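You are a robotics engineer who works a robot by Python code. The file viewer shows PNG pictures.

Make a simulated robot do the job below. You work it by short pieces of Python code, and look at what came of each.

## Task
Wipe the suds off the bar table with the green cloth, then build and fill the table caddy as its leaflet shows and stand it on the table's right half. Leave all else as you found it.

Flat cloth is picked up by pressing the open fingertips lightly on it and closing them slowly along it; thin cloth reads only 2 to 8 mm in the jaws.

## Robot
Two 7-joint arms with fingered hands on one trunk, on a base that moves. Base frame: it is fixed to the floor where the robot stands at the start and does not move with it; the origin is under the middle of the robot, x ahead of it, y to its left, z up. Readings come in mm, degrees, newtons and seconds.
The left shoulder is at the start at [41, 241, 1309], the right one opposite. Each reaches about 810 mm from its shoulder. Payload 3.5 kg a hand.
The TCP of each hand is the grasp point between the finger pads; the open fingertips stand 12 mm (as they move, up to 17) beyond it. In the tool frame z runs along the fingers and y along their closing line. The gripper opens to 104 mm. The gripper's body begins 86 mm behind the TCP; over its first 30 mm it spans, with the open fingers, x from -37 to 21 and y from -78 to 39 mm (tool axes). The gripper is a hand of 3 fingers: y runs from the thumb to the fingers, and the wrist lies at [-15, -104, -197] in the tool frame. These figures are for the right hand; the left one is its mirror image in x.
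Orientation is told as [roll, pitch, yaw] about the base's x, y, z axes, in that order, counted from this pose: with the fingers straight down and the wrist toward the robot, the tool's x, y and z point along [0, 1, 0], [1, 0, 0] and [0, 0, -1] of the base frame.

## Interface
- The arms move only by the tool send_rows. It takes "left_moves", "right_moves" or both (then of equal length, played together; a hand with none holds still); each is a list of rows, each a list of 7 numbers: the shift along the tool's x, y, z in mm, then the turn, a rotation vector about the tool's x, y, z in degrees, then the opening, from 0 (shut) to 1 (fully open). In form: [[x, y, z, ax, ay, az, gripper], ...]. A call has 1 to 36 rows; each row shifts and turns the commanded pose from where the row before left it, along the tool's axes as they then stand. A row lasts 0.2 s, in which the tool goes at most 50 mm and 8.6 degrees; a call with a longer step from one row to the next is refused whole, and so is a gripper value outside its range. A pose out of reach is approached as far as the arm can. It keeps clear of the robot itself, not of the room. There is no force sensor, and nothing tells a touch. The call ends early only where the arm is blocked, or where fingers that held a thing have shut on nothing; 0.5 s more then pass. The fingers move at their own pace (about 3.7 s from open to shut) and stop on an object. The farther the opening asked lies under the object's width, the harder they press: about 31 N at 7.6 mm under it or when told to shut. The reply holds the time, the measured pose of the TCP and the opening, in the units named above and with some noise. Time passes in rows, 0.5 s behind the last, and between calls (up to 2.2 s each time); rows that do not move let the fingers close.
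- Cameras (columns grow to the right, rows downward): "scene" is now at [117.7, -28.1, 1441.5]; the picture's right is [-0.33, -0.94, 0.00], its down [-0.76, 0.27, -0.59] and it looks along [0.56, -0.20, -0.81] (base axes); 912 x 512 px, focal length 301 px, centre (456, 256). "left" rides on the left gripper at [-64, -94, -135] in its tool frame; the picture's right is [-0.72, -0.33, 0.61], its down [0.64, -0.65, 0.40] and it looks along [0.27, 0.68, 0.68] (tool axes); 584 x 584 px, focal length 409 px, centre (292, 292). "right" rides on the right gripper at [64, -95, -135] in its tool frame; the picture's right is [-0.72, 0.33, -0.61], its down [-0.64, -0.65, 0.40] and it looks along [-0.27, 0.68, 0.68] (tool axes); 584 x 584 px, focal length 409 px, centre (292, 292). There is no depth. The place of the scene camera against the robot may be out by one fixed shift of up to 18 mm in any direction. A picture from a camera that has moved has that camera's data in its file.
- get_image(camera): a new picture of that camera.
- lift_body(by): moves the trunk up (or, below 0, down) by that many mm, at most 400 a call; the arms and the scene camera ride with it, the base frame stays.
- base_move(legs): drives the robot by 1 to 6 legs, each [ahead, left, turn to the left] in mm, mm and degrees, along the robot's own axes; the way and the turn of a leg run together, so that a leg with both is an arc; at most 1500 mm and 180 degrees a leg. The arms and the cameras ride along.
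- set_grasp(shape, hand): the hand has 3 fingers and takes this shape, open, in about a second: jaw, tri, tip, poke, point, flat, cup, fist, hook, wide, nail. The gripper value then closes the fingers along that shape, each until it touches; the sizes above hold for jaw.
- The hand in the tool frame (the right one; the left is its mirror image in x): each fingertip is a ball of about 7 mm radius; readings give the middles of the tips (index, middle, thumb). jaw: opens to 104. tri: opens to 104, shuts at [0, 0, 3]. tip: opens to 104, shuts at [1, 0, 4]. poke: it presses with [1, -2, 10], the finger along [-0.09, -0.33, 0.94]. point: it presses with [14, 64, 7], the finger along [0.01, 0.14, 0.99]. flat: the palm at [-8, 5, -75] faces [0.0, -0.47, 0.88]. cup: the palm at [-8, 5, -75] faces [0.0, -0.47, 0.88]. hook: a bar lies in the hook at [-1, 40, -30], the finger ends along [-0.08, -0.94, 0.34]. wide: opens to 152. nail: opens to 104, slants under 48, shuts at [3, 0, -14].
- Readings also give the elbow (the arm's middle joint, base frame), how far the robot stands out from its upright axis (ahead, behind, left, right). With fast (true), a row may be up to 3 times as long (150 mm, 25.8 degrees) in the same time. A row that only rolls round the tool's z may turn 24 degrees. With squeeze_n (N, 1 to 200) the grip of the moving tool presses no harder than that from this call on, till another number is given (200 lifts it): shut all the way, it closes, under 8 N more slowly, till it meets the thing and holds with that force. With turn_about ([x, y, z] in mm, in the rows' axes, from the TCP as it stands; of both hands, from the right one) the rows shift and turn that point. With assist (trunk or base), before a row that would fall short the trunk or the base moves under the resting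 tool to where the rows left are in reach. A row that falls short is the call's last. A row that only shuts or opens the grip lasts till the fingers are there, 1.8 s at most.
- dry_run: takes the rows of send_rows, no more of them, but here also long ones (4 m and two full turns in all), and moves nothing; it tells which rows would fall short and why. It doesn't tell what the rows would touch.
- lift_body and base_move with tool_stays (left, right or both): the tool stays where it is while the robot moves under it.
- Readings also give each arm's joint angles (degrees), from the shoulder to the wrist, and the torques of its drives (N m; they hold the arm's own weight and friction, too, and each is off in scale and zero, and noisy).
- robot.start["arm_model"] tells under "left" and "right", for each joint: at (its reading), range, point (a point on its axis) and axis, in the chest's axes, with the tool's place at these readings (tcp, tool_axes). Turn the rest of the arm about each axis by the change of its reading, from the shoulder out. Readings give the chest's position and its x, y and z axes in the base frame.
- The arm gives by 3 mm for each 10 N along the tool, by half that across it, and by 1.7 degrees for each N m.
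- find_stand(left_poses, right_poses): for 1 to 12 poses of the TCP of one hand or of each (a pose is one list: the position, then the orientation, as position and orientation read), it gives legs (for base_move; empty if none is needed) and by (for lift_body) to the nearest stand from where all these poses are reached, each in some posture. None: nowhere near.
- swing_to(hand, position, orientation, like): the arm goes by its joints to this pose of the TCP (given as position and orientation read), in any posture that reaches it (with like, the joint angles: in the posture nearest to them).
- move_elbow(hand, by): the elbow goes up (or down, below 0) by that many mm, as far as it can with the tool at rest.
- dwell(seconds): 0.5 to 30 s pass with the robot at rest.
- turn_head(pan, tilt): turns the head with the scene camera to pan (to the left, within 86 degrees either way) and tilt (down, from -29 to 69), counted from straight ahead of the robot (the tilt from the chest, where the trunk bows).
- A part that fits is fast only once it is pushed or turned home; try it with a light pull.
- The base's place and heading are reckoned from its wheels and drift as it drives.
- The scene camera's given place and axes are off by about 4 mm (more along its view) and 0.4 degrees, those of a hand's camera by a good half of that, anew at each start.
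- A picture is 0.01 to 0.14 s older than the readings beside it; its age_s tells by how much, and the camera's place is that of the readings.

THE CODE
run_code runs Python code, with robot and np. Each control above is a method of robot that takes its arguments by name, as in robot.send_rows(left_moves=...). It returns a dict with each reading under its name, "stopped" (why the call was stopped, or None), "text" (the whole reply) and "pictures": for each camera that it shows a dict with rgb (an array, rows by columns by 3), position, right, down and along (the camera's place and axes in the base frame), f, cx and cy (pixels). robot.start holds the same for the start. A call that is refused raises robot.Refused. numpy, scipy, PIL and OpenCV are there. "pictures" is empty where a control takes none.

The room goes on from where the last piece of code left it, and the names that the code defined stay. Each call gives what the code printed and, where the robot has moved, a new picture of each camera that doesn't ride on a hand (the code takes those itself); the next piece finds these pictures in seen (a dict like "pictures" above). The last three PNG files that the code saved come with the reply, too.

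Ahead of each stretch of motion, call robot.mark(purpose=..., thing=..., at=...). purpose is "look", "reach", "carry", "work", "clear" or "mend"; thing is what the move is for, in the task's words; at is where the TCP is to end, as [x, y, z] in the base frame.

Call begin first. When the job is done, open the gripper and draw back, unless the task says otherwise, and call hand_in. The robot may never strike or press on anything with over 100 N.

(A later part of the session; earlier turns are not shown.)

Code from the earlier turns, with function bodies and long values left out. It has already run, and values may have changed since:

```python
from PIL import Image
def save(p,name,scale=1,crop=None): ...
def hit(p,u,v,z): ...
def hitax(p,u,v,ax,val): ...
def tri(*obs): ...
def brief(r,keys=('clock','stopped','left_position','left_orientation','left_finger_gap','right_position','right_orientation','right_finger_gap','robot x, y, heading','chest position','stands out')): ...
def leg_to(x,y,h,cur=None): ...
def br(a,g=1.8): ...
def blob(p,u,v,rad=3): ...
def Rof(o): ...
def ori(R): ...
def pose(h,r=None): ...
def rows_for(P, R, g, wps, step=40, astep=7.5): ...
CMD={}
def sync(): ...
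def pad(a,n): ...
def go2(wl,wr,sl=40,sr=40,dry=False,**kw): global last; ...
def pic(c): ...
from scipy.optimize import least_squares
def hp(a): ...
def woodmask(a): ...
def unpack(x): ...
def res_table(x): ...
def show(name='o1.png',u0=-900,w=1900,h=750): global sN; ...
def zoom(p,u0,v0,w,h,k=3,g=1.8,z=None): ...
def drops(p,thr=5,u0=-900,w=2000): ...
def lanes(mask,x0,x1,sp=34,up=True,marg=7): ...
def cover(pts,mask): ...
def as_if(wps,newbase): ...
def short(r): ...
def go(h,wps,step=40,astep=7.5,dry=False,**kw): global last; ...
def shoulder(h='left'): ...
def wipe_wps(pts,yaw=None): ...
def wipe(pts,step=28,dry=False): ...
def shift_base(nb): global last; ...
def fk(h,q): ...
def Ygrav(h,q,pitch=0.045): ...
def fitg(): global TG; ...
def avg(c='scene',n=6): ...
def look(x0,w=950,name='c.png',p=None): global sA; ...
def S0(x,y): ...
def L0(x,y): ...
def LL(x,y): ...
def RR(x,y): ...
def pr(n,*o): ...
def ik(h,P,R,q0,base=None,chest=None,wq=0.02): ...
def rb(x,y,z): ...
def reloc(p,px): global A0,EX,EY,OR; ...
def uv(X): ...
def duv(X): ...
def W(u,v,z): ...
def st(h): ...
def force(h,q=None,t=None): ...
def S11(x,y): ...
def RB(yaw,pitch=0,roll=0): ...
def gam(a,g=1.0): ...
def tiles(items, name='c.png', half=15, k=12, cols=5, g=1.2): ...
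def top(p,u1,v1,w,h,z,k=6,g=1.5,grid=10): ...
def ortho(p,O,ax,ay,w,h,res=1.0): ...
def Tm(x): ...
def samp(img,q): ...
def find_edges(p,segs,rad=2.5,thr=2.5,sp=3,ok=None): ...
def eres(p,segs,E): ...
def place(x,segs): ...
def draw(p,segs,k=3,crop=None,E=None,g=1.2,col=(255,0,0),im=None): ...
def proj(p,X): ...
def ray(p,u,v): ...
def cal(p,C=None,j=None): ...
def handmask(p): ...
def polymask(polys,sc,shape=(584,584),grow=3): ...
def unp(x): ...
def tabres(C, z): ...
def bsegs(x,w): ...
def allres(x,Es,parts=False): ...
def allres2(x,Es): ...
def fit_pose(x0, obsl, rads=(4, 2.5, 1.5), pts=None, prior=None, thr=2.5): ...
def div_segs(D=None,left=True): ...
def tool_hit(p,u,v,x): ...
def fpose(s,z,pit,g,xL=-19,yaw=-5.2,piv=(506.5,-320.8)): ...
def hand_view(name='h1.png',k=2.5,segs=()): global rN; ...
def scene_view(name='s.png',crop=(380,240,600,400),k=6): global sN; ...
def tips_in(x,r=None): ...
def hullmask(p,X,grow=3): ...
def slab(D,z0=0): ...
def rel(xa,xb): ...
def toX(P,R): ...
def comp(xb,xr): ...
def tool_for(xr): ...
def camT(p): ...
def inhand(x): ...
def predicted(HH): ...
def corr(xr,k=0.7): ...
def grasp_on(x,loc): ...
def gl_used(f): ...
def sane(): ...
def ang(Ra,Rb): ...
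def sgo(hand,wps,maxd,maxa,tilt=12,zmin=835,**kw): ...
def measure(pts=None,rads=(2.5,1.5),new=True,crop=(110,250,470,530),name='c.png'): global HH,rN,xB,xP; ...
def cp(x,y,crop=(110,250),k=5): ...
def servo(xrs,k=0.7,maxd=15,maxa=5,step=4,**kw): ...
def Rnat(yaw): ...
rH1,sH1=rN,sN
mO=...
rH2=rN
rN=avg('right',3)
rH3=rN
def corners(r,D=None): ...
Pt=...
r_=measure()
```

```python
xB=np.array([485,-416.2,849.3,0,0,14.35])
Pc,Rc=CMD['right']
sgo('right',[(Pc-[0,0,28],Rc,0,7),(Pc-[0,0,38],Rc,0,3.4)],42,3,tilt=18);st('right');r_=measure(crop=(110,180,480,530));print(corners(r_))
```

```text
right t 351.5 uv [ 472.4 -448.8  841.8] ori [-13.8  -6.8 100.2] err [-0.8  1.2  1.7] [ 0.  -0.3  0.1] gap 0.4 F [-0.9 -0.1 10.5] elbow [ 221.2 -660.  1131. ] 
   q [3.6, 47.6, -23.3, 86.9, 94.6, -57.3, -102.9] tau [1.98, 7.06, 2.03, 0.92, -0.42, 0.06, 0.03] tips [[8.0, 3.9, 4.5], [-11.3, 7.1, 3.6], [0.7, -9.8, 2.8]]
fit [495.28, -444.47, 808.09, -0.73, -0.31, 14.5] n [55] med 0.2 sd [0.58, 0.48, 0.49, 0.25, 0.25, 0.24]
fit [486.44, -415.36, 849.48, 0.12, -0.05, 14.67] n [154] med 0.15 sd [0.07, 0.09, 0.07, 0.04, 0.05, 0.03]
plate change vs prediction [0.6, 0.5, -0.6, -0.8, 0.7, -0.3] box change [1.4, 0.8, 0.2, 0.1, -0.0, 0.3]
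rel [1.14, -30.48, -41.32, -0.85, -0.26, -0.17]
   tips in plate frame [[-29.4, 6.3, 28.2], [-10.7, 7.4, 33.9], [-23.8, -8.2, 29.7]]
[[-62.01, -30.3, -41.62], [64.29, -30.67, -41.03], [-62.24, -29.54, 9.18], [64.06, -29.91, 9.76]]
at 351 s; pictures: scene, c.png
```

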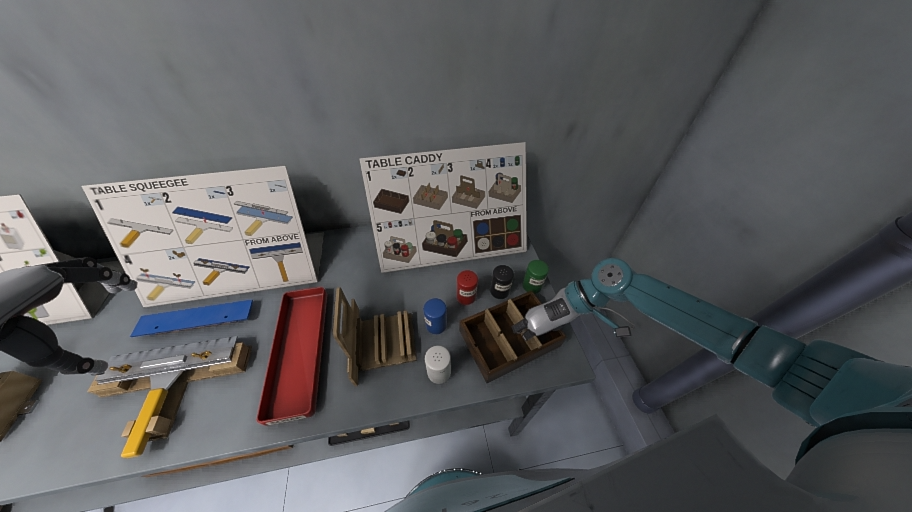

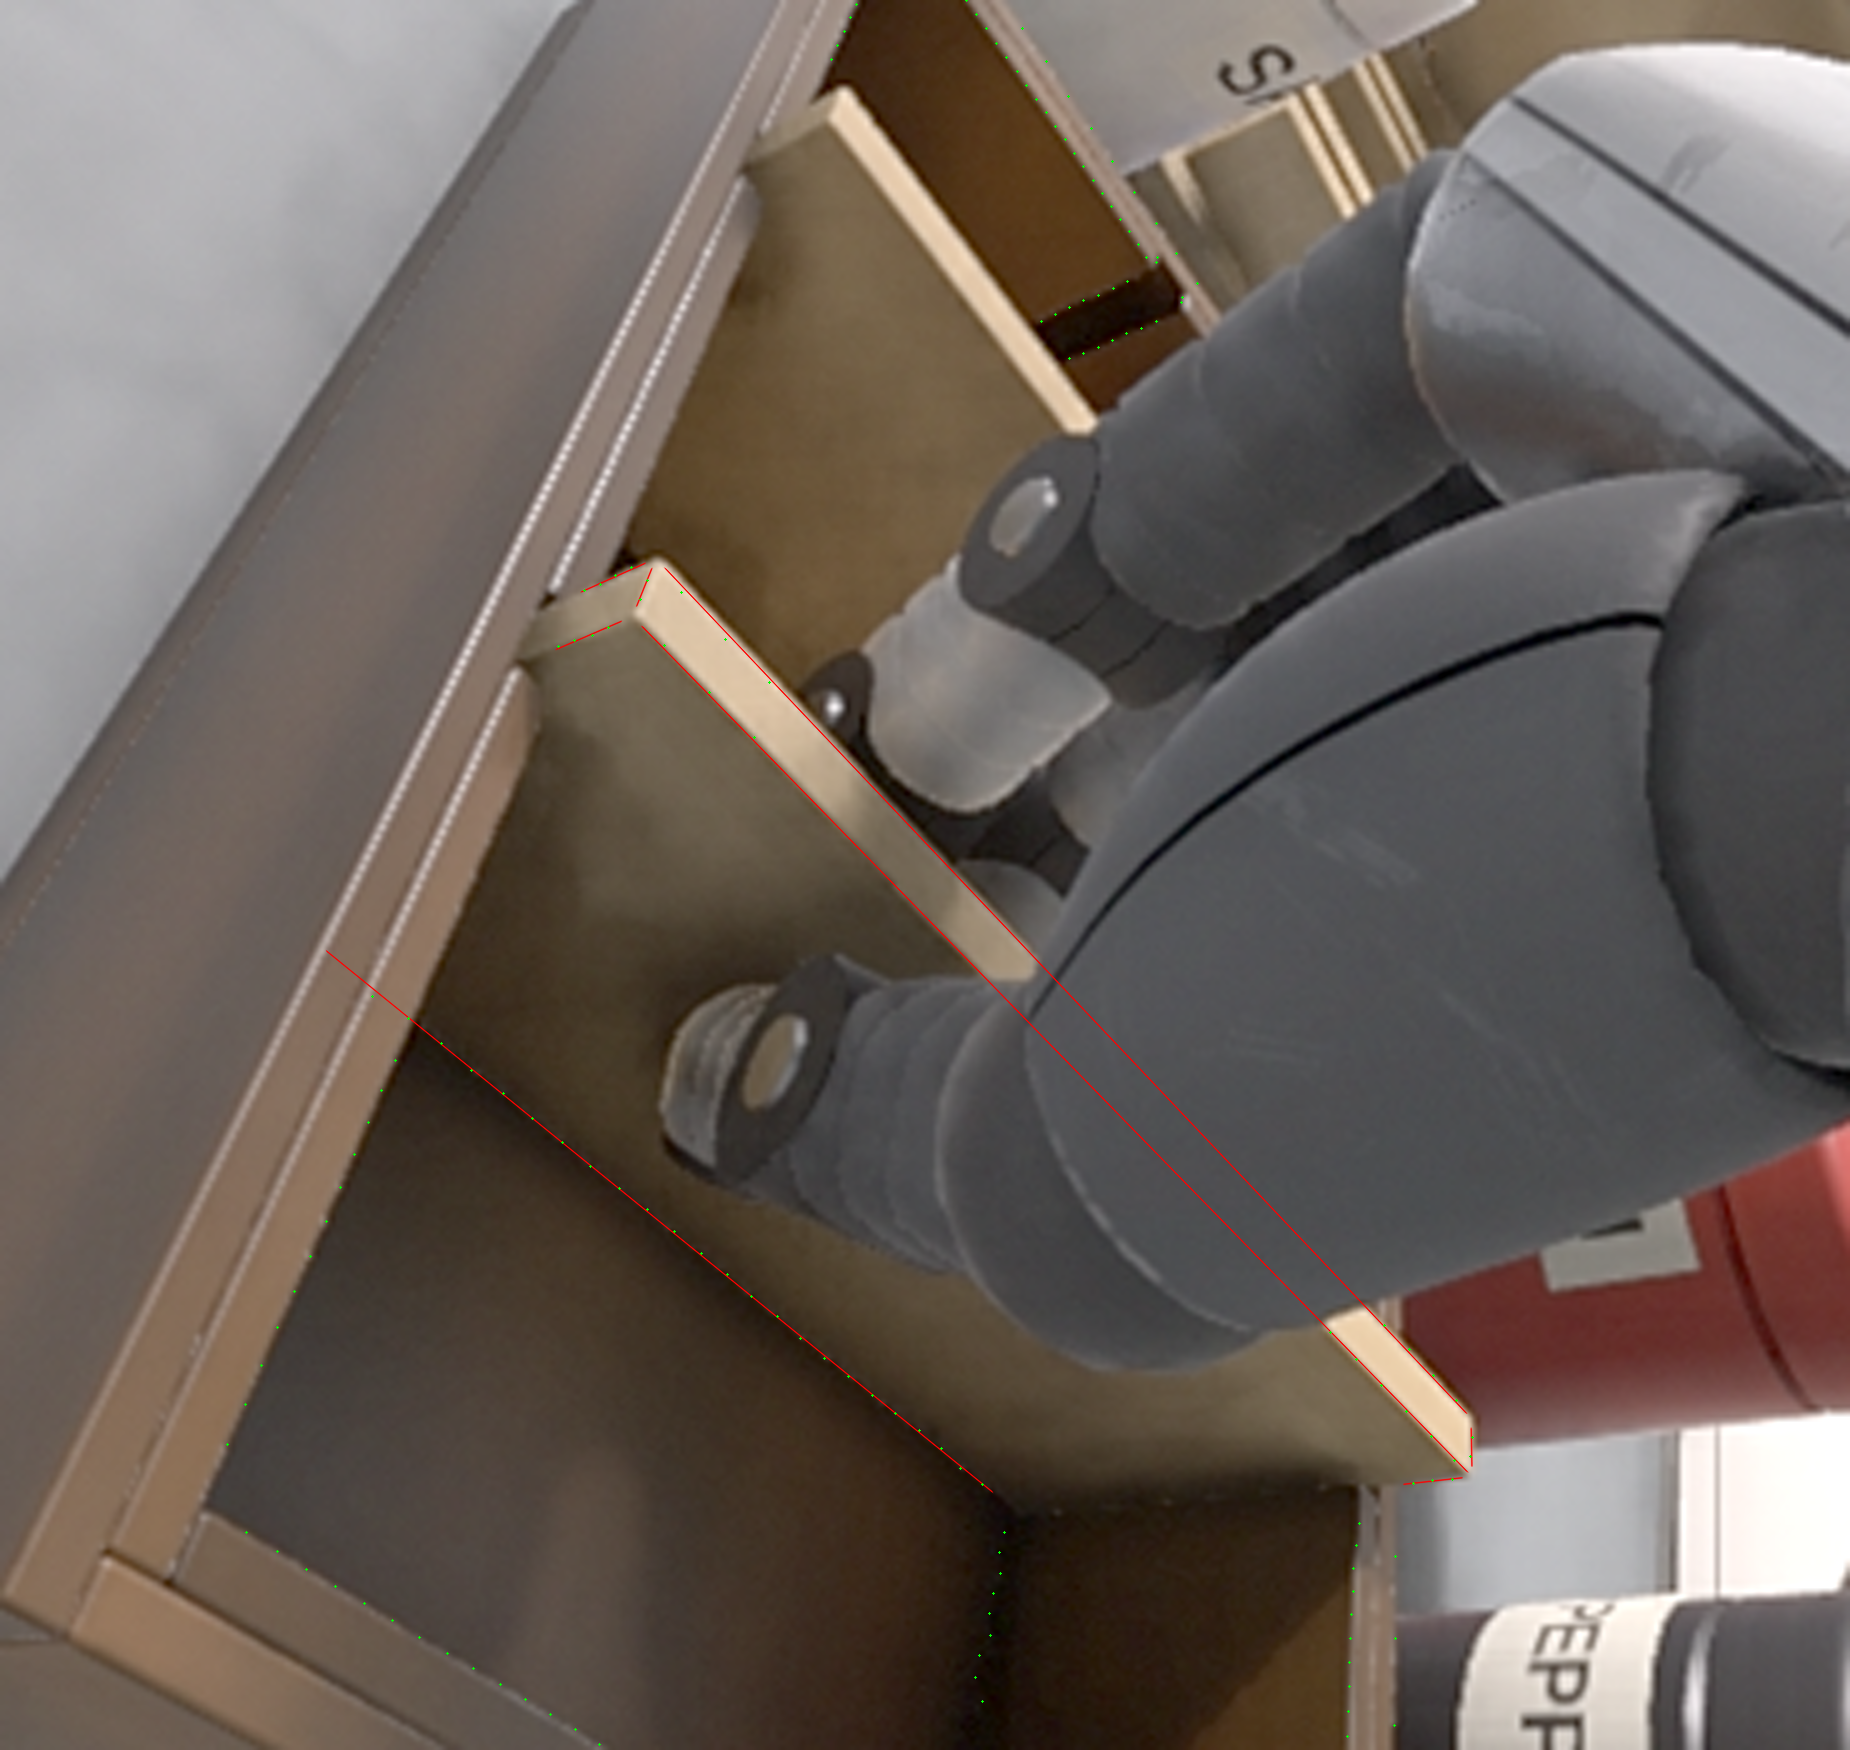

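```python
others=[[0,30.8,-41.1,0,0,0],[0,-30.8,-41.1,0,0,0]]
rH4=rN;sN=avg('scene',6)
HD=np.array([93.05,50.8,55.5,160,37,106,138,2.9])
def han_segs(D=None,dz=0):
    L,hs,w,ht,hw,z0,z1,t=HD if D is None else D
    S=[[(-L,-t,dz+2),(-L,-t,hs-1)],[(L,-t,dz+2),(L,-t,hs-1)],[(-L+1,-t,hs),(-w-1,-t,hs)],[(w+1,-t,hs),(L-1,-t,hs)],[(-L+1,t,hs),(-w-1,t,hs)],[(w+8,t,hs),(L-1,t,hs)],
       [(-w,-t,hs+2),(-w,-t,ht-15)],[(w,-t,hs+2),(w,-t,ht-15)],[(-w+15,-t,ht),(w-15,-t,ht)],[(-hw+9,-t,z0),(hw-9,-t,z0)],[(-hw+9,-t,z1),(hw-9,-t,z1)],[(-hw,-t,z0+9),(-hw,-t,z1-9)],[(hw,-t,z0+9),(hw,-t,z1-9)]]
    S+=[[(-L+1+(8 if dz>0 else 0),-t,0),(-36,-t,0)],[(-26,-t,0),(26,-t,0)],[(36,-t,0),(L-1-(8 if dz>0 else 0),-t,0)]]
    return S
xH=np.array([531.6,-63.8,806.7,0,0,0.3])
mG=polymask([[(600,1000),(620,955),(690,930),(780,940),(660,830),(790,670),(1000,510),(1080,470),(1460,520),(1460,1390),(1200,1020),(880,1145),(760,1115),(620,1060)]],2.5)
ims=[draw(cal(p),place(xH,han_segs()),1.6) for p in (rH1,rH2,rH3,rH4)]
Image.fromarray(np.vstack([np.hstack(ims[:2]),np.hstack(ims[2:])])).save('c.png')
Image.fromarray(draw(cal(sN),place(xH,han_segs()),10,(310,270,430,400))).save('s.png')
```

```text
at 351 s; pictures: c.png, s.png
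```

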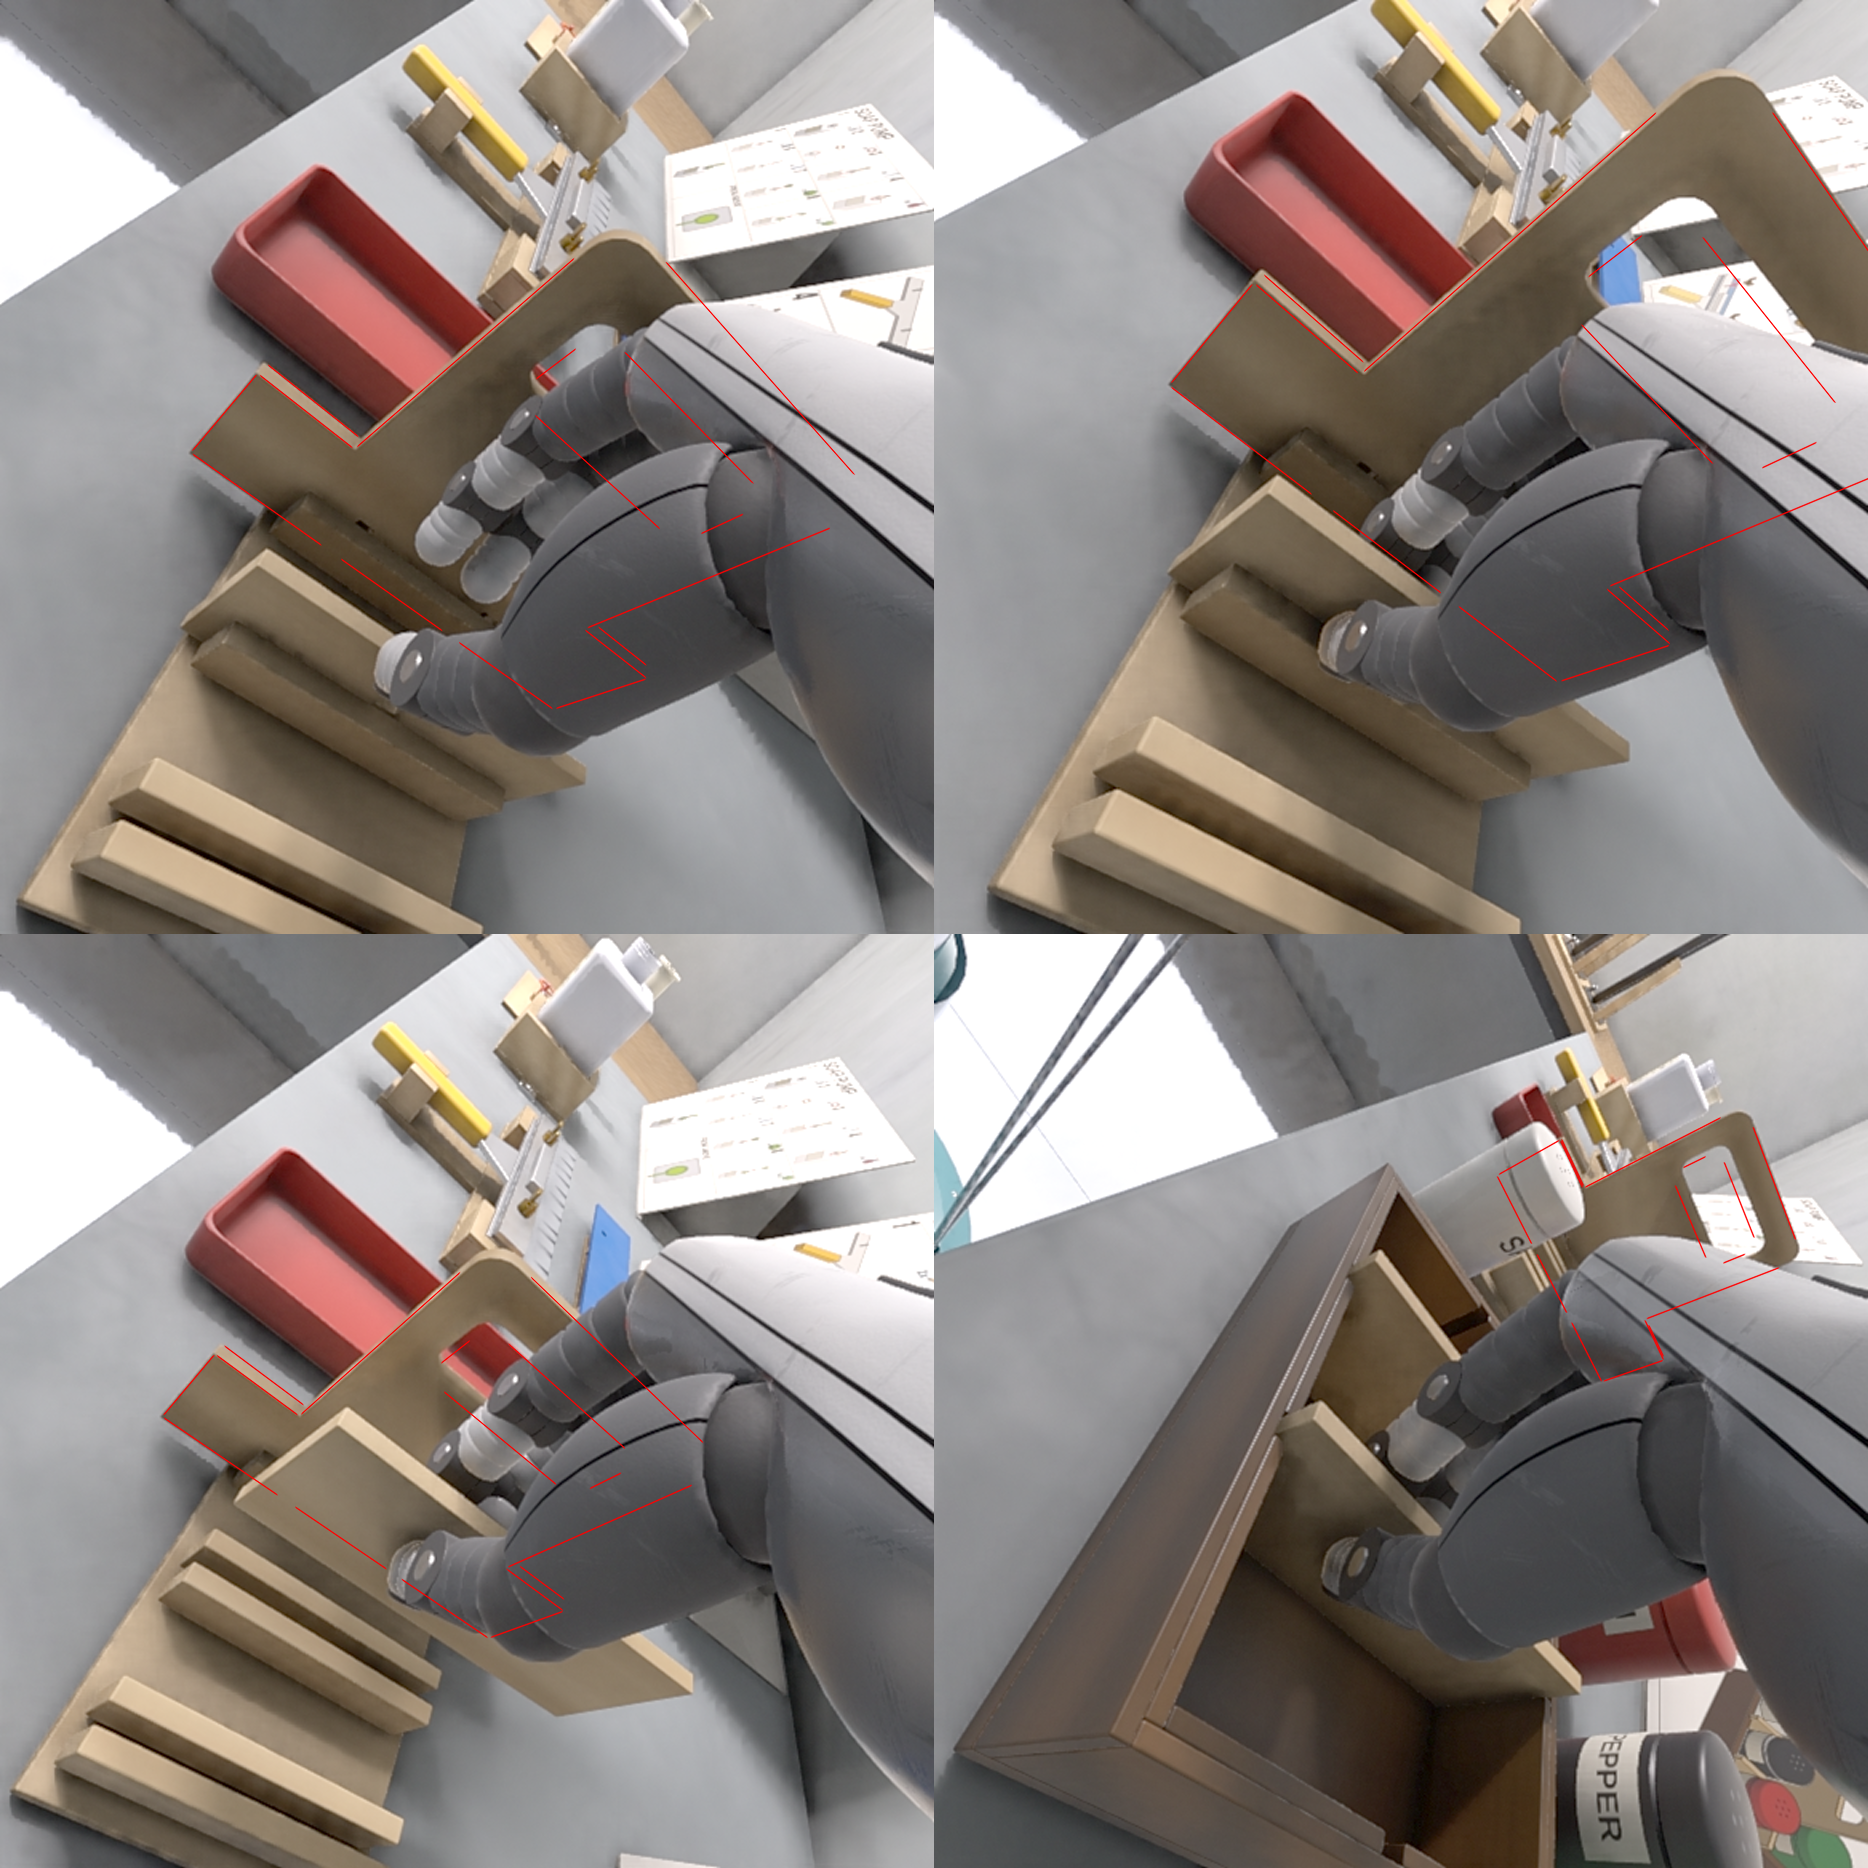

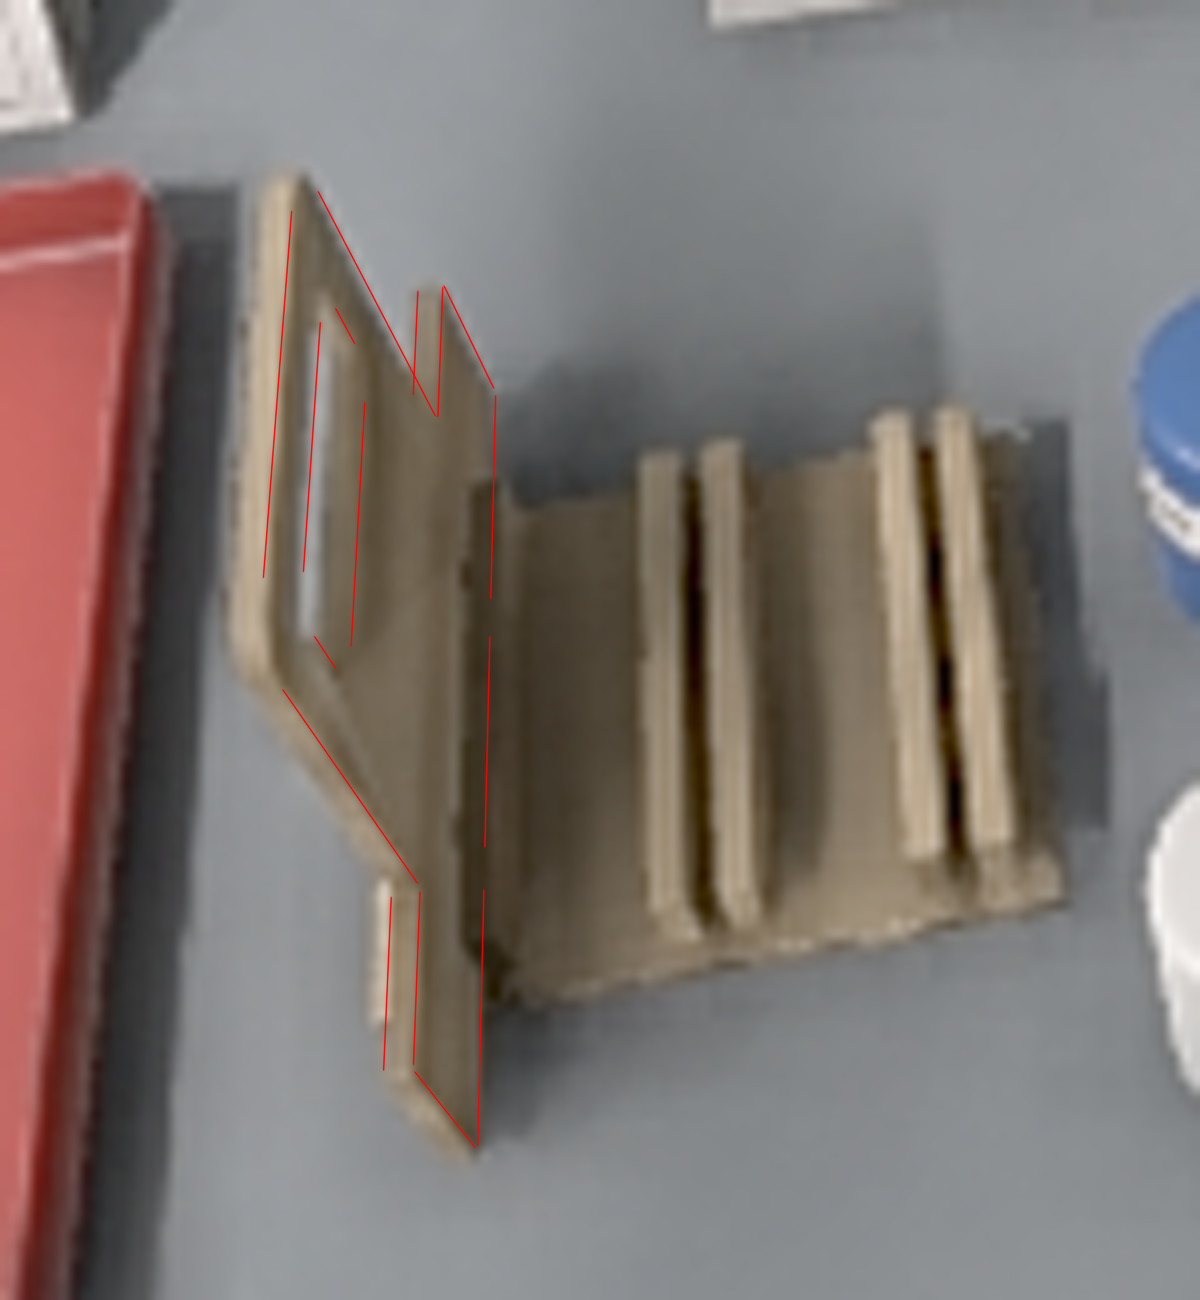

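```python
HD[4:7]=[43,110,142]
def Wb(x,y,z):
    Pb,Rb=Tm(np.r_[xB[:2],0,0,0,xB[5]]);return Pb+Rb@np.array([x,y,z],float)
Pc,Rc=CMD['right'];yb=xB[5]
seq=[(Pc+[0,0,50],Rc,0.2),(W(500,-300,960),Rnat(8),0.25),(W(531,-90,995),Rnat(0.3),0.25),(W(531,-65,961),Rnat(0.3),0.25),(W(531,-70,1055),Rnat(0.3),0),(W(505,-260,1055),Rnat(-40),0),(Wb(0,0,1050),Rnat(yb-90),0),(Wb(0,0,962),Rnat(yb-90),0)]
rows,_,_,_=rows_for(Pc,Rc,0,seq,50,8.5);print(len(rows));print(robot.dry_run(right_moves=rows)['text'][:600])
print([j['range'] for j in robot.start['arm_model']['right']['joints']] if 'joints' in robot.start['arm_model']['right'] else robot.start['arm_model']['right'])
```

```text
25
every row is in reach
right fingertips at the last pose, as now bent (base frame): [[607.0, -345.0, 958.0], [618.0, -361.0, 958.0], [598.0, -359.0, 958.0]]
{'at': [-33.01, 44.42, 22.9, 142.84, 36.07, -71.12, 24.28], 'range': [[-66.0, 170.0], [-23.0, 147.0], [-147.0, 147.0], [2.0, 144.0], [-164.0, 164.0], [-115.0, 115.0], [-172.0, 172.0]], 'point': [[20.0, -173.5, 0.0], [20.0, -240.5, 0.0], [-15.2, -303.9, -54.2], [-70.9, -459.6, -188.5], [20.6, -443.4, -177.3], [184.6, -369.5, -118.2], [220.3, -369.5, -160.1]], 'axis': [[0.0, -1.0, 0.0], [-0.8386, 0.0, 0.5447], [-0.3891, -0.6999, -0.599], [0.025, -0.658, 0.7526], [0.8663, 0.39, 0.3122], [0.3139, -0.9111, 0.267], [0.6479, 0.0, -0.7617]], 'slides': [False, False, False, False, False, False, False], 'tcp': [300.5, -354.5, -309.0], 'tool_axes': [[-0.0008, 1.0, -0.0007], [0.9983, 0.0009, 0.0591], [0.0591, -0.0006, -0.9983]]}
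at 351 s; pictures: scene
```

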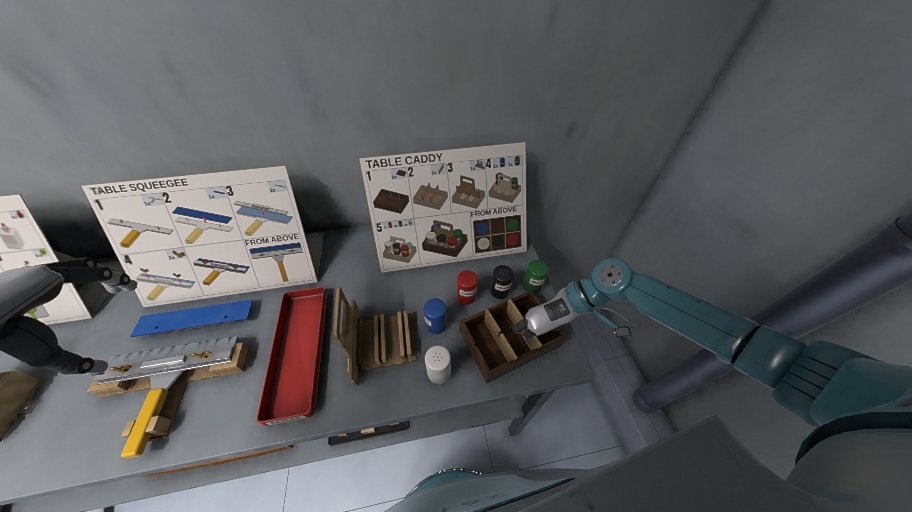

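```python
robot.mark(purpose='reach',thing='handle plate',at=W(531,-65,961).tolist())
wp=[(Pc+[0,0,3],Rc,0.2),(Pc+[0,0,3],Rc,0.2),(Pc+[0,0,50],Rnat(13),0.2,18),(W(495,-330,955),Rnat(8),0.25,40),(W(526,-130,990),Rnat(1),0.25,45),(W(530.5,-65.5,992),Rnat(0.3),0.25,25)]
sgo('right',wp,430,25,tilt=18);st('right')
hand_view('h1.png',3,place(xH,han_segs()));rH5=rN
```

```text
right t 355.3 uv [528.4 -61.6 989.9] ori [-0.7 -5.7 87.2] err [-2.1  3.9 -2.1] [-0.3  0.1  0.5] gap 23.3 F [-0.7 -2.1  3.1] elbow [ 371.8 -410.3 1135.6] 
   q [46.3, 2.4, -49.1, 75.0, 55.2, -65.9, -32.5] tau [10.83, -2.9, 3.16, 4.19, 0.36, 0.68, 0.09] tips [[5.7, 20.1, 5.2], [-11.3, 20.0, 3.6], [0.6, -20.6, 3.2]]
at 355 s; pictures: scene, h1.png
```

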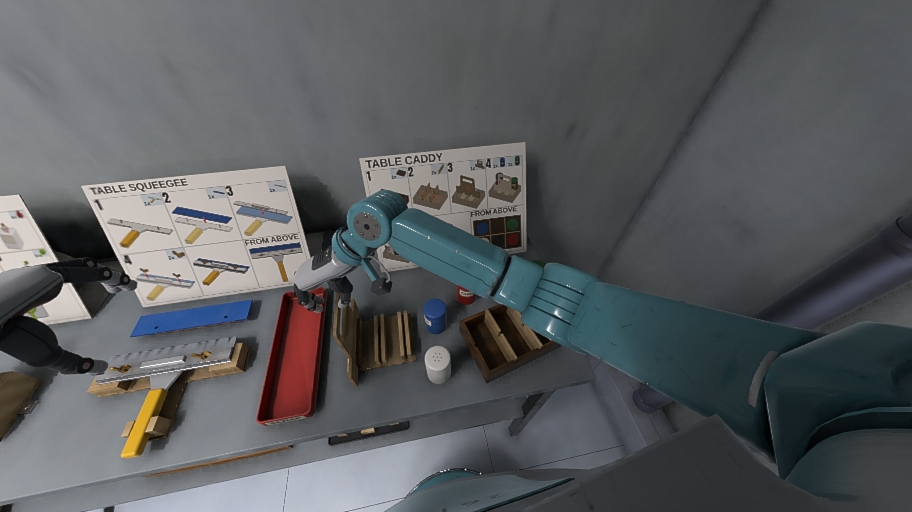

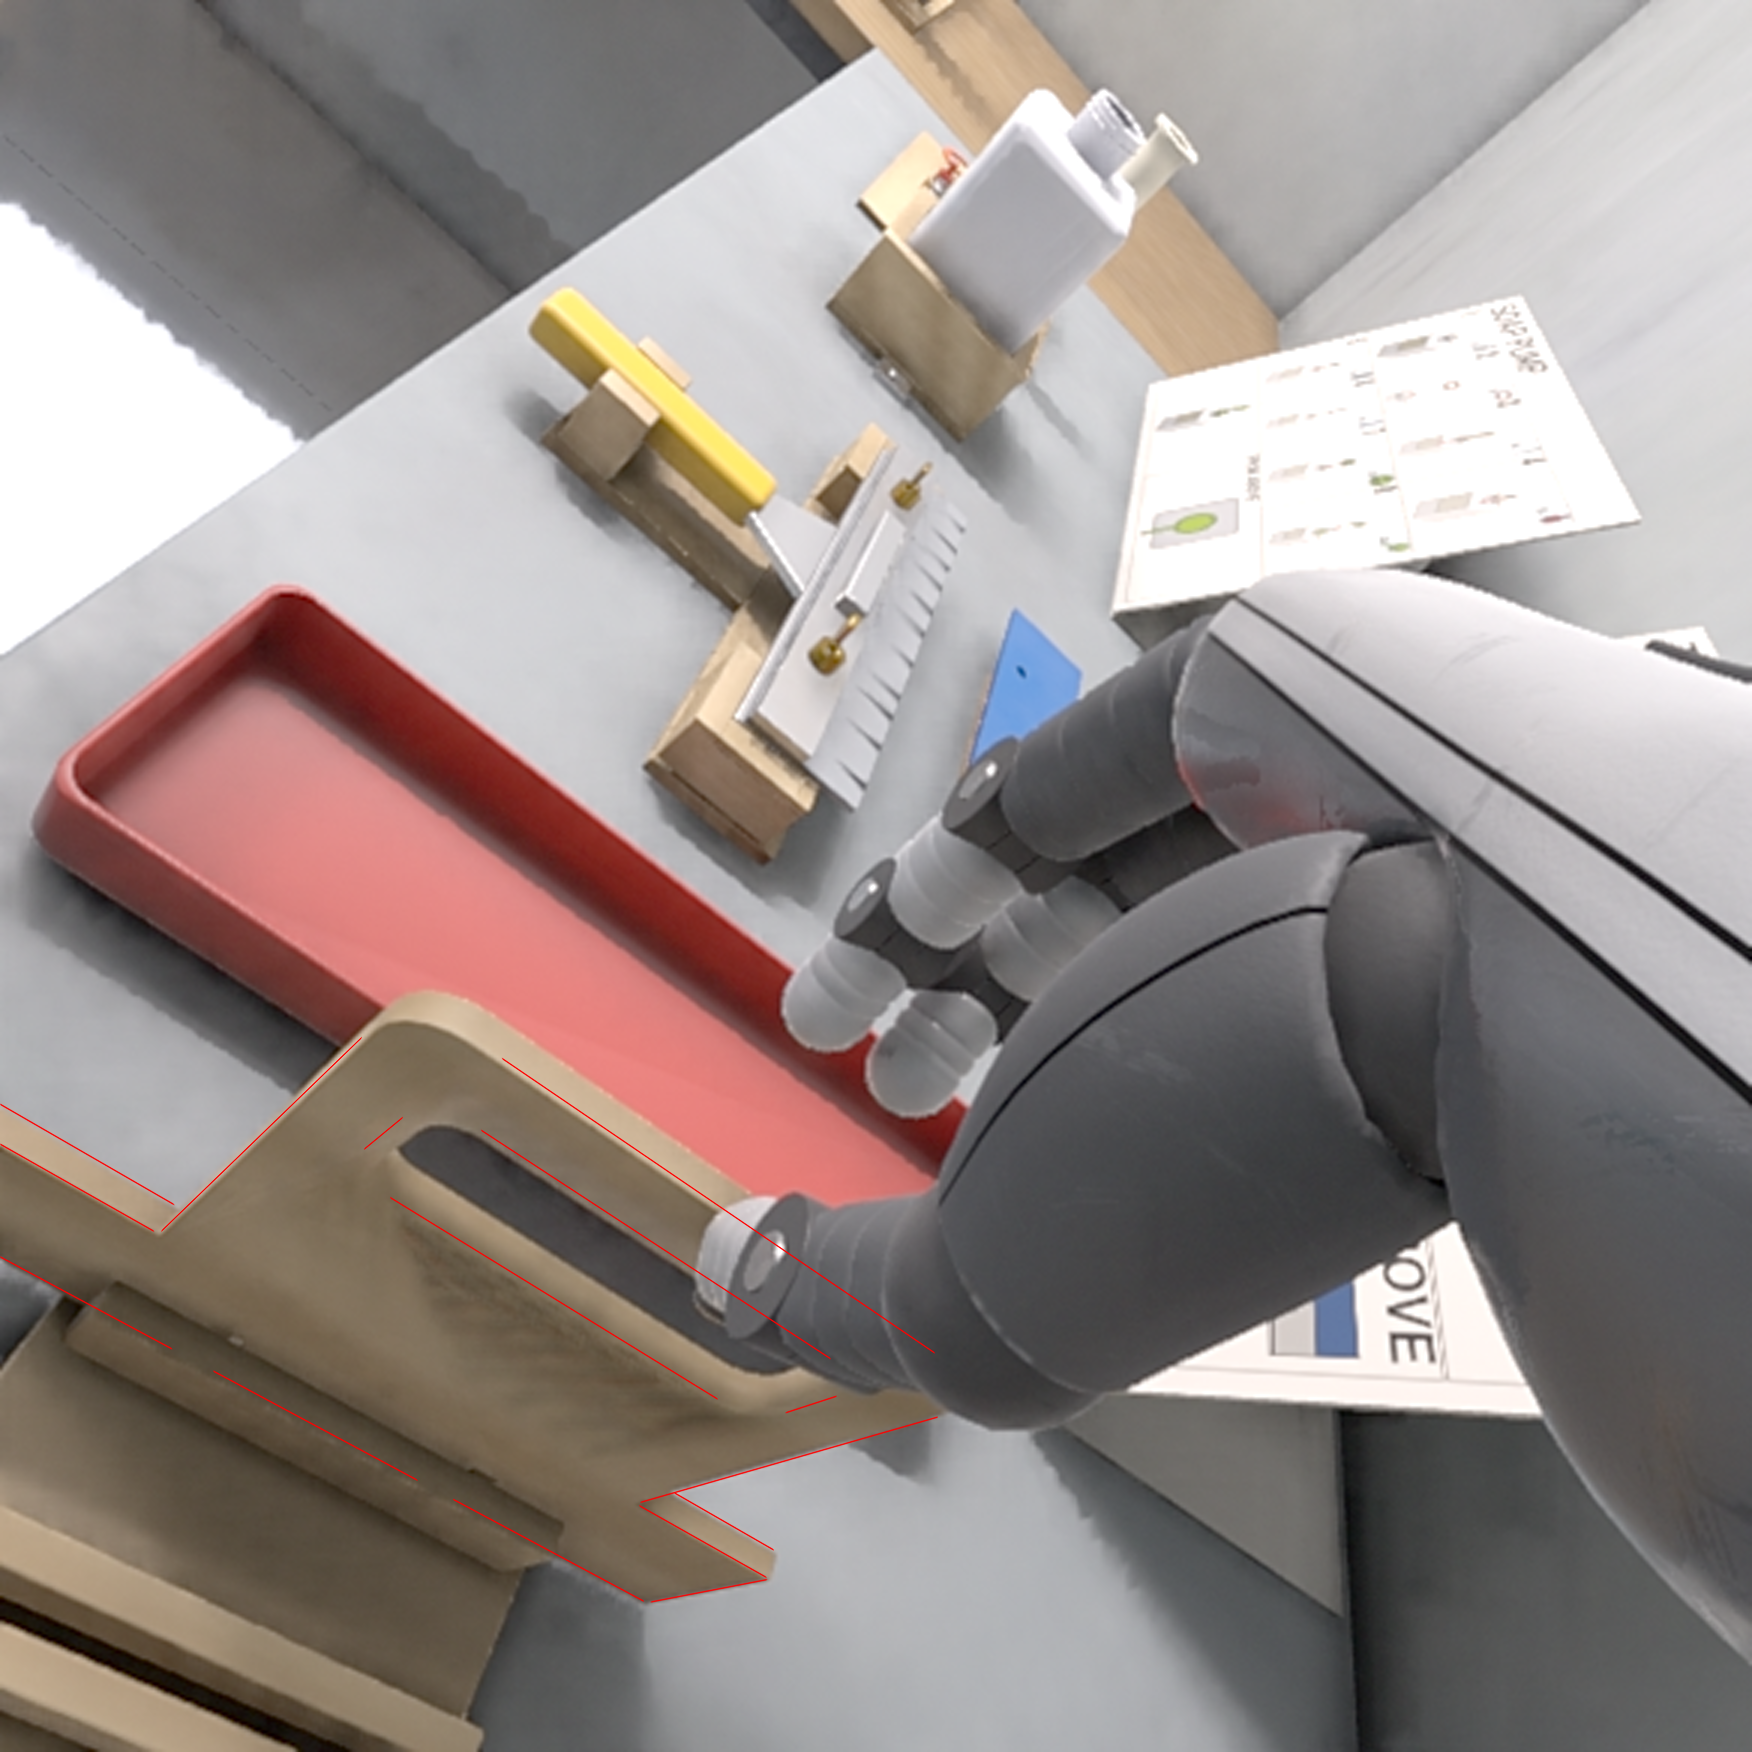

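```python
def han_all(D):
    L,hs,w,ht,hw,z0,z1,t=D
    return {'nE':[(-L,-t,2),(-L,-t,hs-1)],'fE':[(L,-t,2),(L,-t,hs-1)],'nS':[(-L+1,-t,hs),(-w-1,-t,hs)],'fS':[(w+1,-t,hs),(L-1,-t,hs)],'nS2':[(-L+1,t,hs),(-w-2,t,hs)],'fS2':[(w+8,t,hs),(L-1,t,hs)],
     'nT':[(-w,t,hs+4),(-w,t,ht-15)],'fT':[(w,-t,hs+8),(w,-t,ht-15)],'top':[(-w+15,-t,ht),(w-15,-t,ht)],'top2':[(-w+15,t,ht),(w-15,t,ht)],'h0':[(-hw+12,t,z0),(hw-12,t,z0)],'h1':[(-hw+12,-t,z1),(hw-12,-t,z1)],
     'hn':[(-hw,-t,z0+12),(-hw,-t,z1-9)],'nB':[(-L+1,-t,0),(-62,-t,0)],'fB':[(68,-t,0),(L-1,-t,0)],'nB2':[(-62,-t,0),(-36,-t,0)],'mB':[(-26,-t,0),(26,-t,0)],'fB2':[(36,-t,0),(68,-t,0)],'fC':[(L,-t+1,hs),(L,t-1,hs)],'nC':[(-L,-t+1,hs),(-L,t-1,hs)]}
m5=polymask([[(690,1290),(720,1205),(790,1185),(930,1190),(860,1090),(775,1010),(950,780),(1200,610),(1300,565),(1752,620),(1752,1670),(1440,1225),(1050,1435),(920,1405),(730,1345)]],3)
VW=[(rH1,'nE nS nS2 nT top2 nB nC hn'.split(),mO),(rH2,'nE nS nS2 nT top nB nC hn h1'.split(),mG),(rH3,'nE nS nS2 nT top2 nB nC hn h1 h0'.split(),mG),(rH5,'fE nS fS nS2 fS2 nT fT top2 h0 h1 nB fB fC'.split(),m5)]
def hsegs(z,i):
    D=np.r_[z[6:13],2.9];A=han_all(D);return place(z[:6]+z[13+6*i:19+6*i],[A[k] for k in VW[i][1]])
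z_=np.r_[xH,HD[:7],np.zeros(6*len(VW))];z_[12]=140.5;z_[11]=111;zp=z_.copy();sg_=np.r_[3,3,1,1,.1,1,2,.3,3,3,3,3,3,np.tile([.6,.6,.6,.12,.12,.12],len(VW))]
cs_=[cal(v[0]) for v in VW]
for rad in (4,2.5,1.5,1.2):
    Es=[find_edges(cs_[i],hsegs(z_,i),rad,2.5,ok=VW[i][2]) for i in range(len(VW))]
    s_=least_squares(lambda z:np.r_[np.concatenate([eres(cs_[i],hsegs(z,i),Es[i])/0.4 for i in range(len(VW))]),(z-zp)/sg_],z_,loss='soft_l1');z_=s_.x
print(z_[:13].round(2).tolist(),[len(E) for E in Es],np.median(abs(s_.fun))*.4,np.sqrt(np.diag(np.linalg.inv(s_.jac.T@s_.jac)))[:13].round(2).tolist());print(z_[13:].reshape(-1,6).round(2))
ims=[draw(cs_[i],hsegs(z_,i),1.6,None,Es[i]) for i in range(4)]
Image.fromarray(np.vstack([np.hstack(ims[:2]),np.hstack(ims[2:])])).save('c.png')
```

```text
[530.46, -64.42, 807.05, 0.13, 0.03, 0.37, 92.16, 51.42, 54.08, 159.63, 40.78, 112.33, 141.18] [118, 138, 109, 202] 0.12183913782294567 [0.47, 0.55, 0.76, 0.13, 0.07, 0.1, 0.3, 0.26, 0.21, 0.61, 0.21, 0.48, 0.56]
[[-0.2  0.2 -0.4  0.1 -0.  -0. ]
 [-0.2 -0.   0.5 -0.1  0.1  0.1]
 [-0.2 -0.2 -0.1  0.   0.  -0. ]
 [ 1.1 -0.   0.2 -0.  -0.  -0.1]]
at 355 s; pictures: c.png
```

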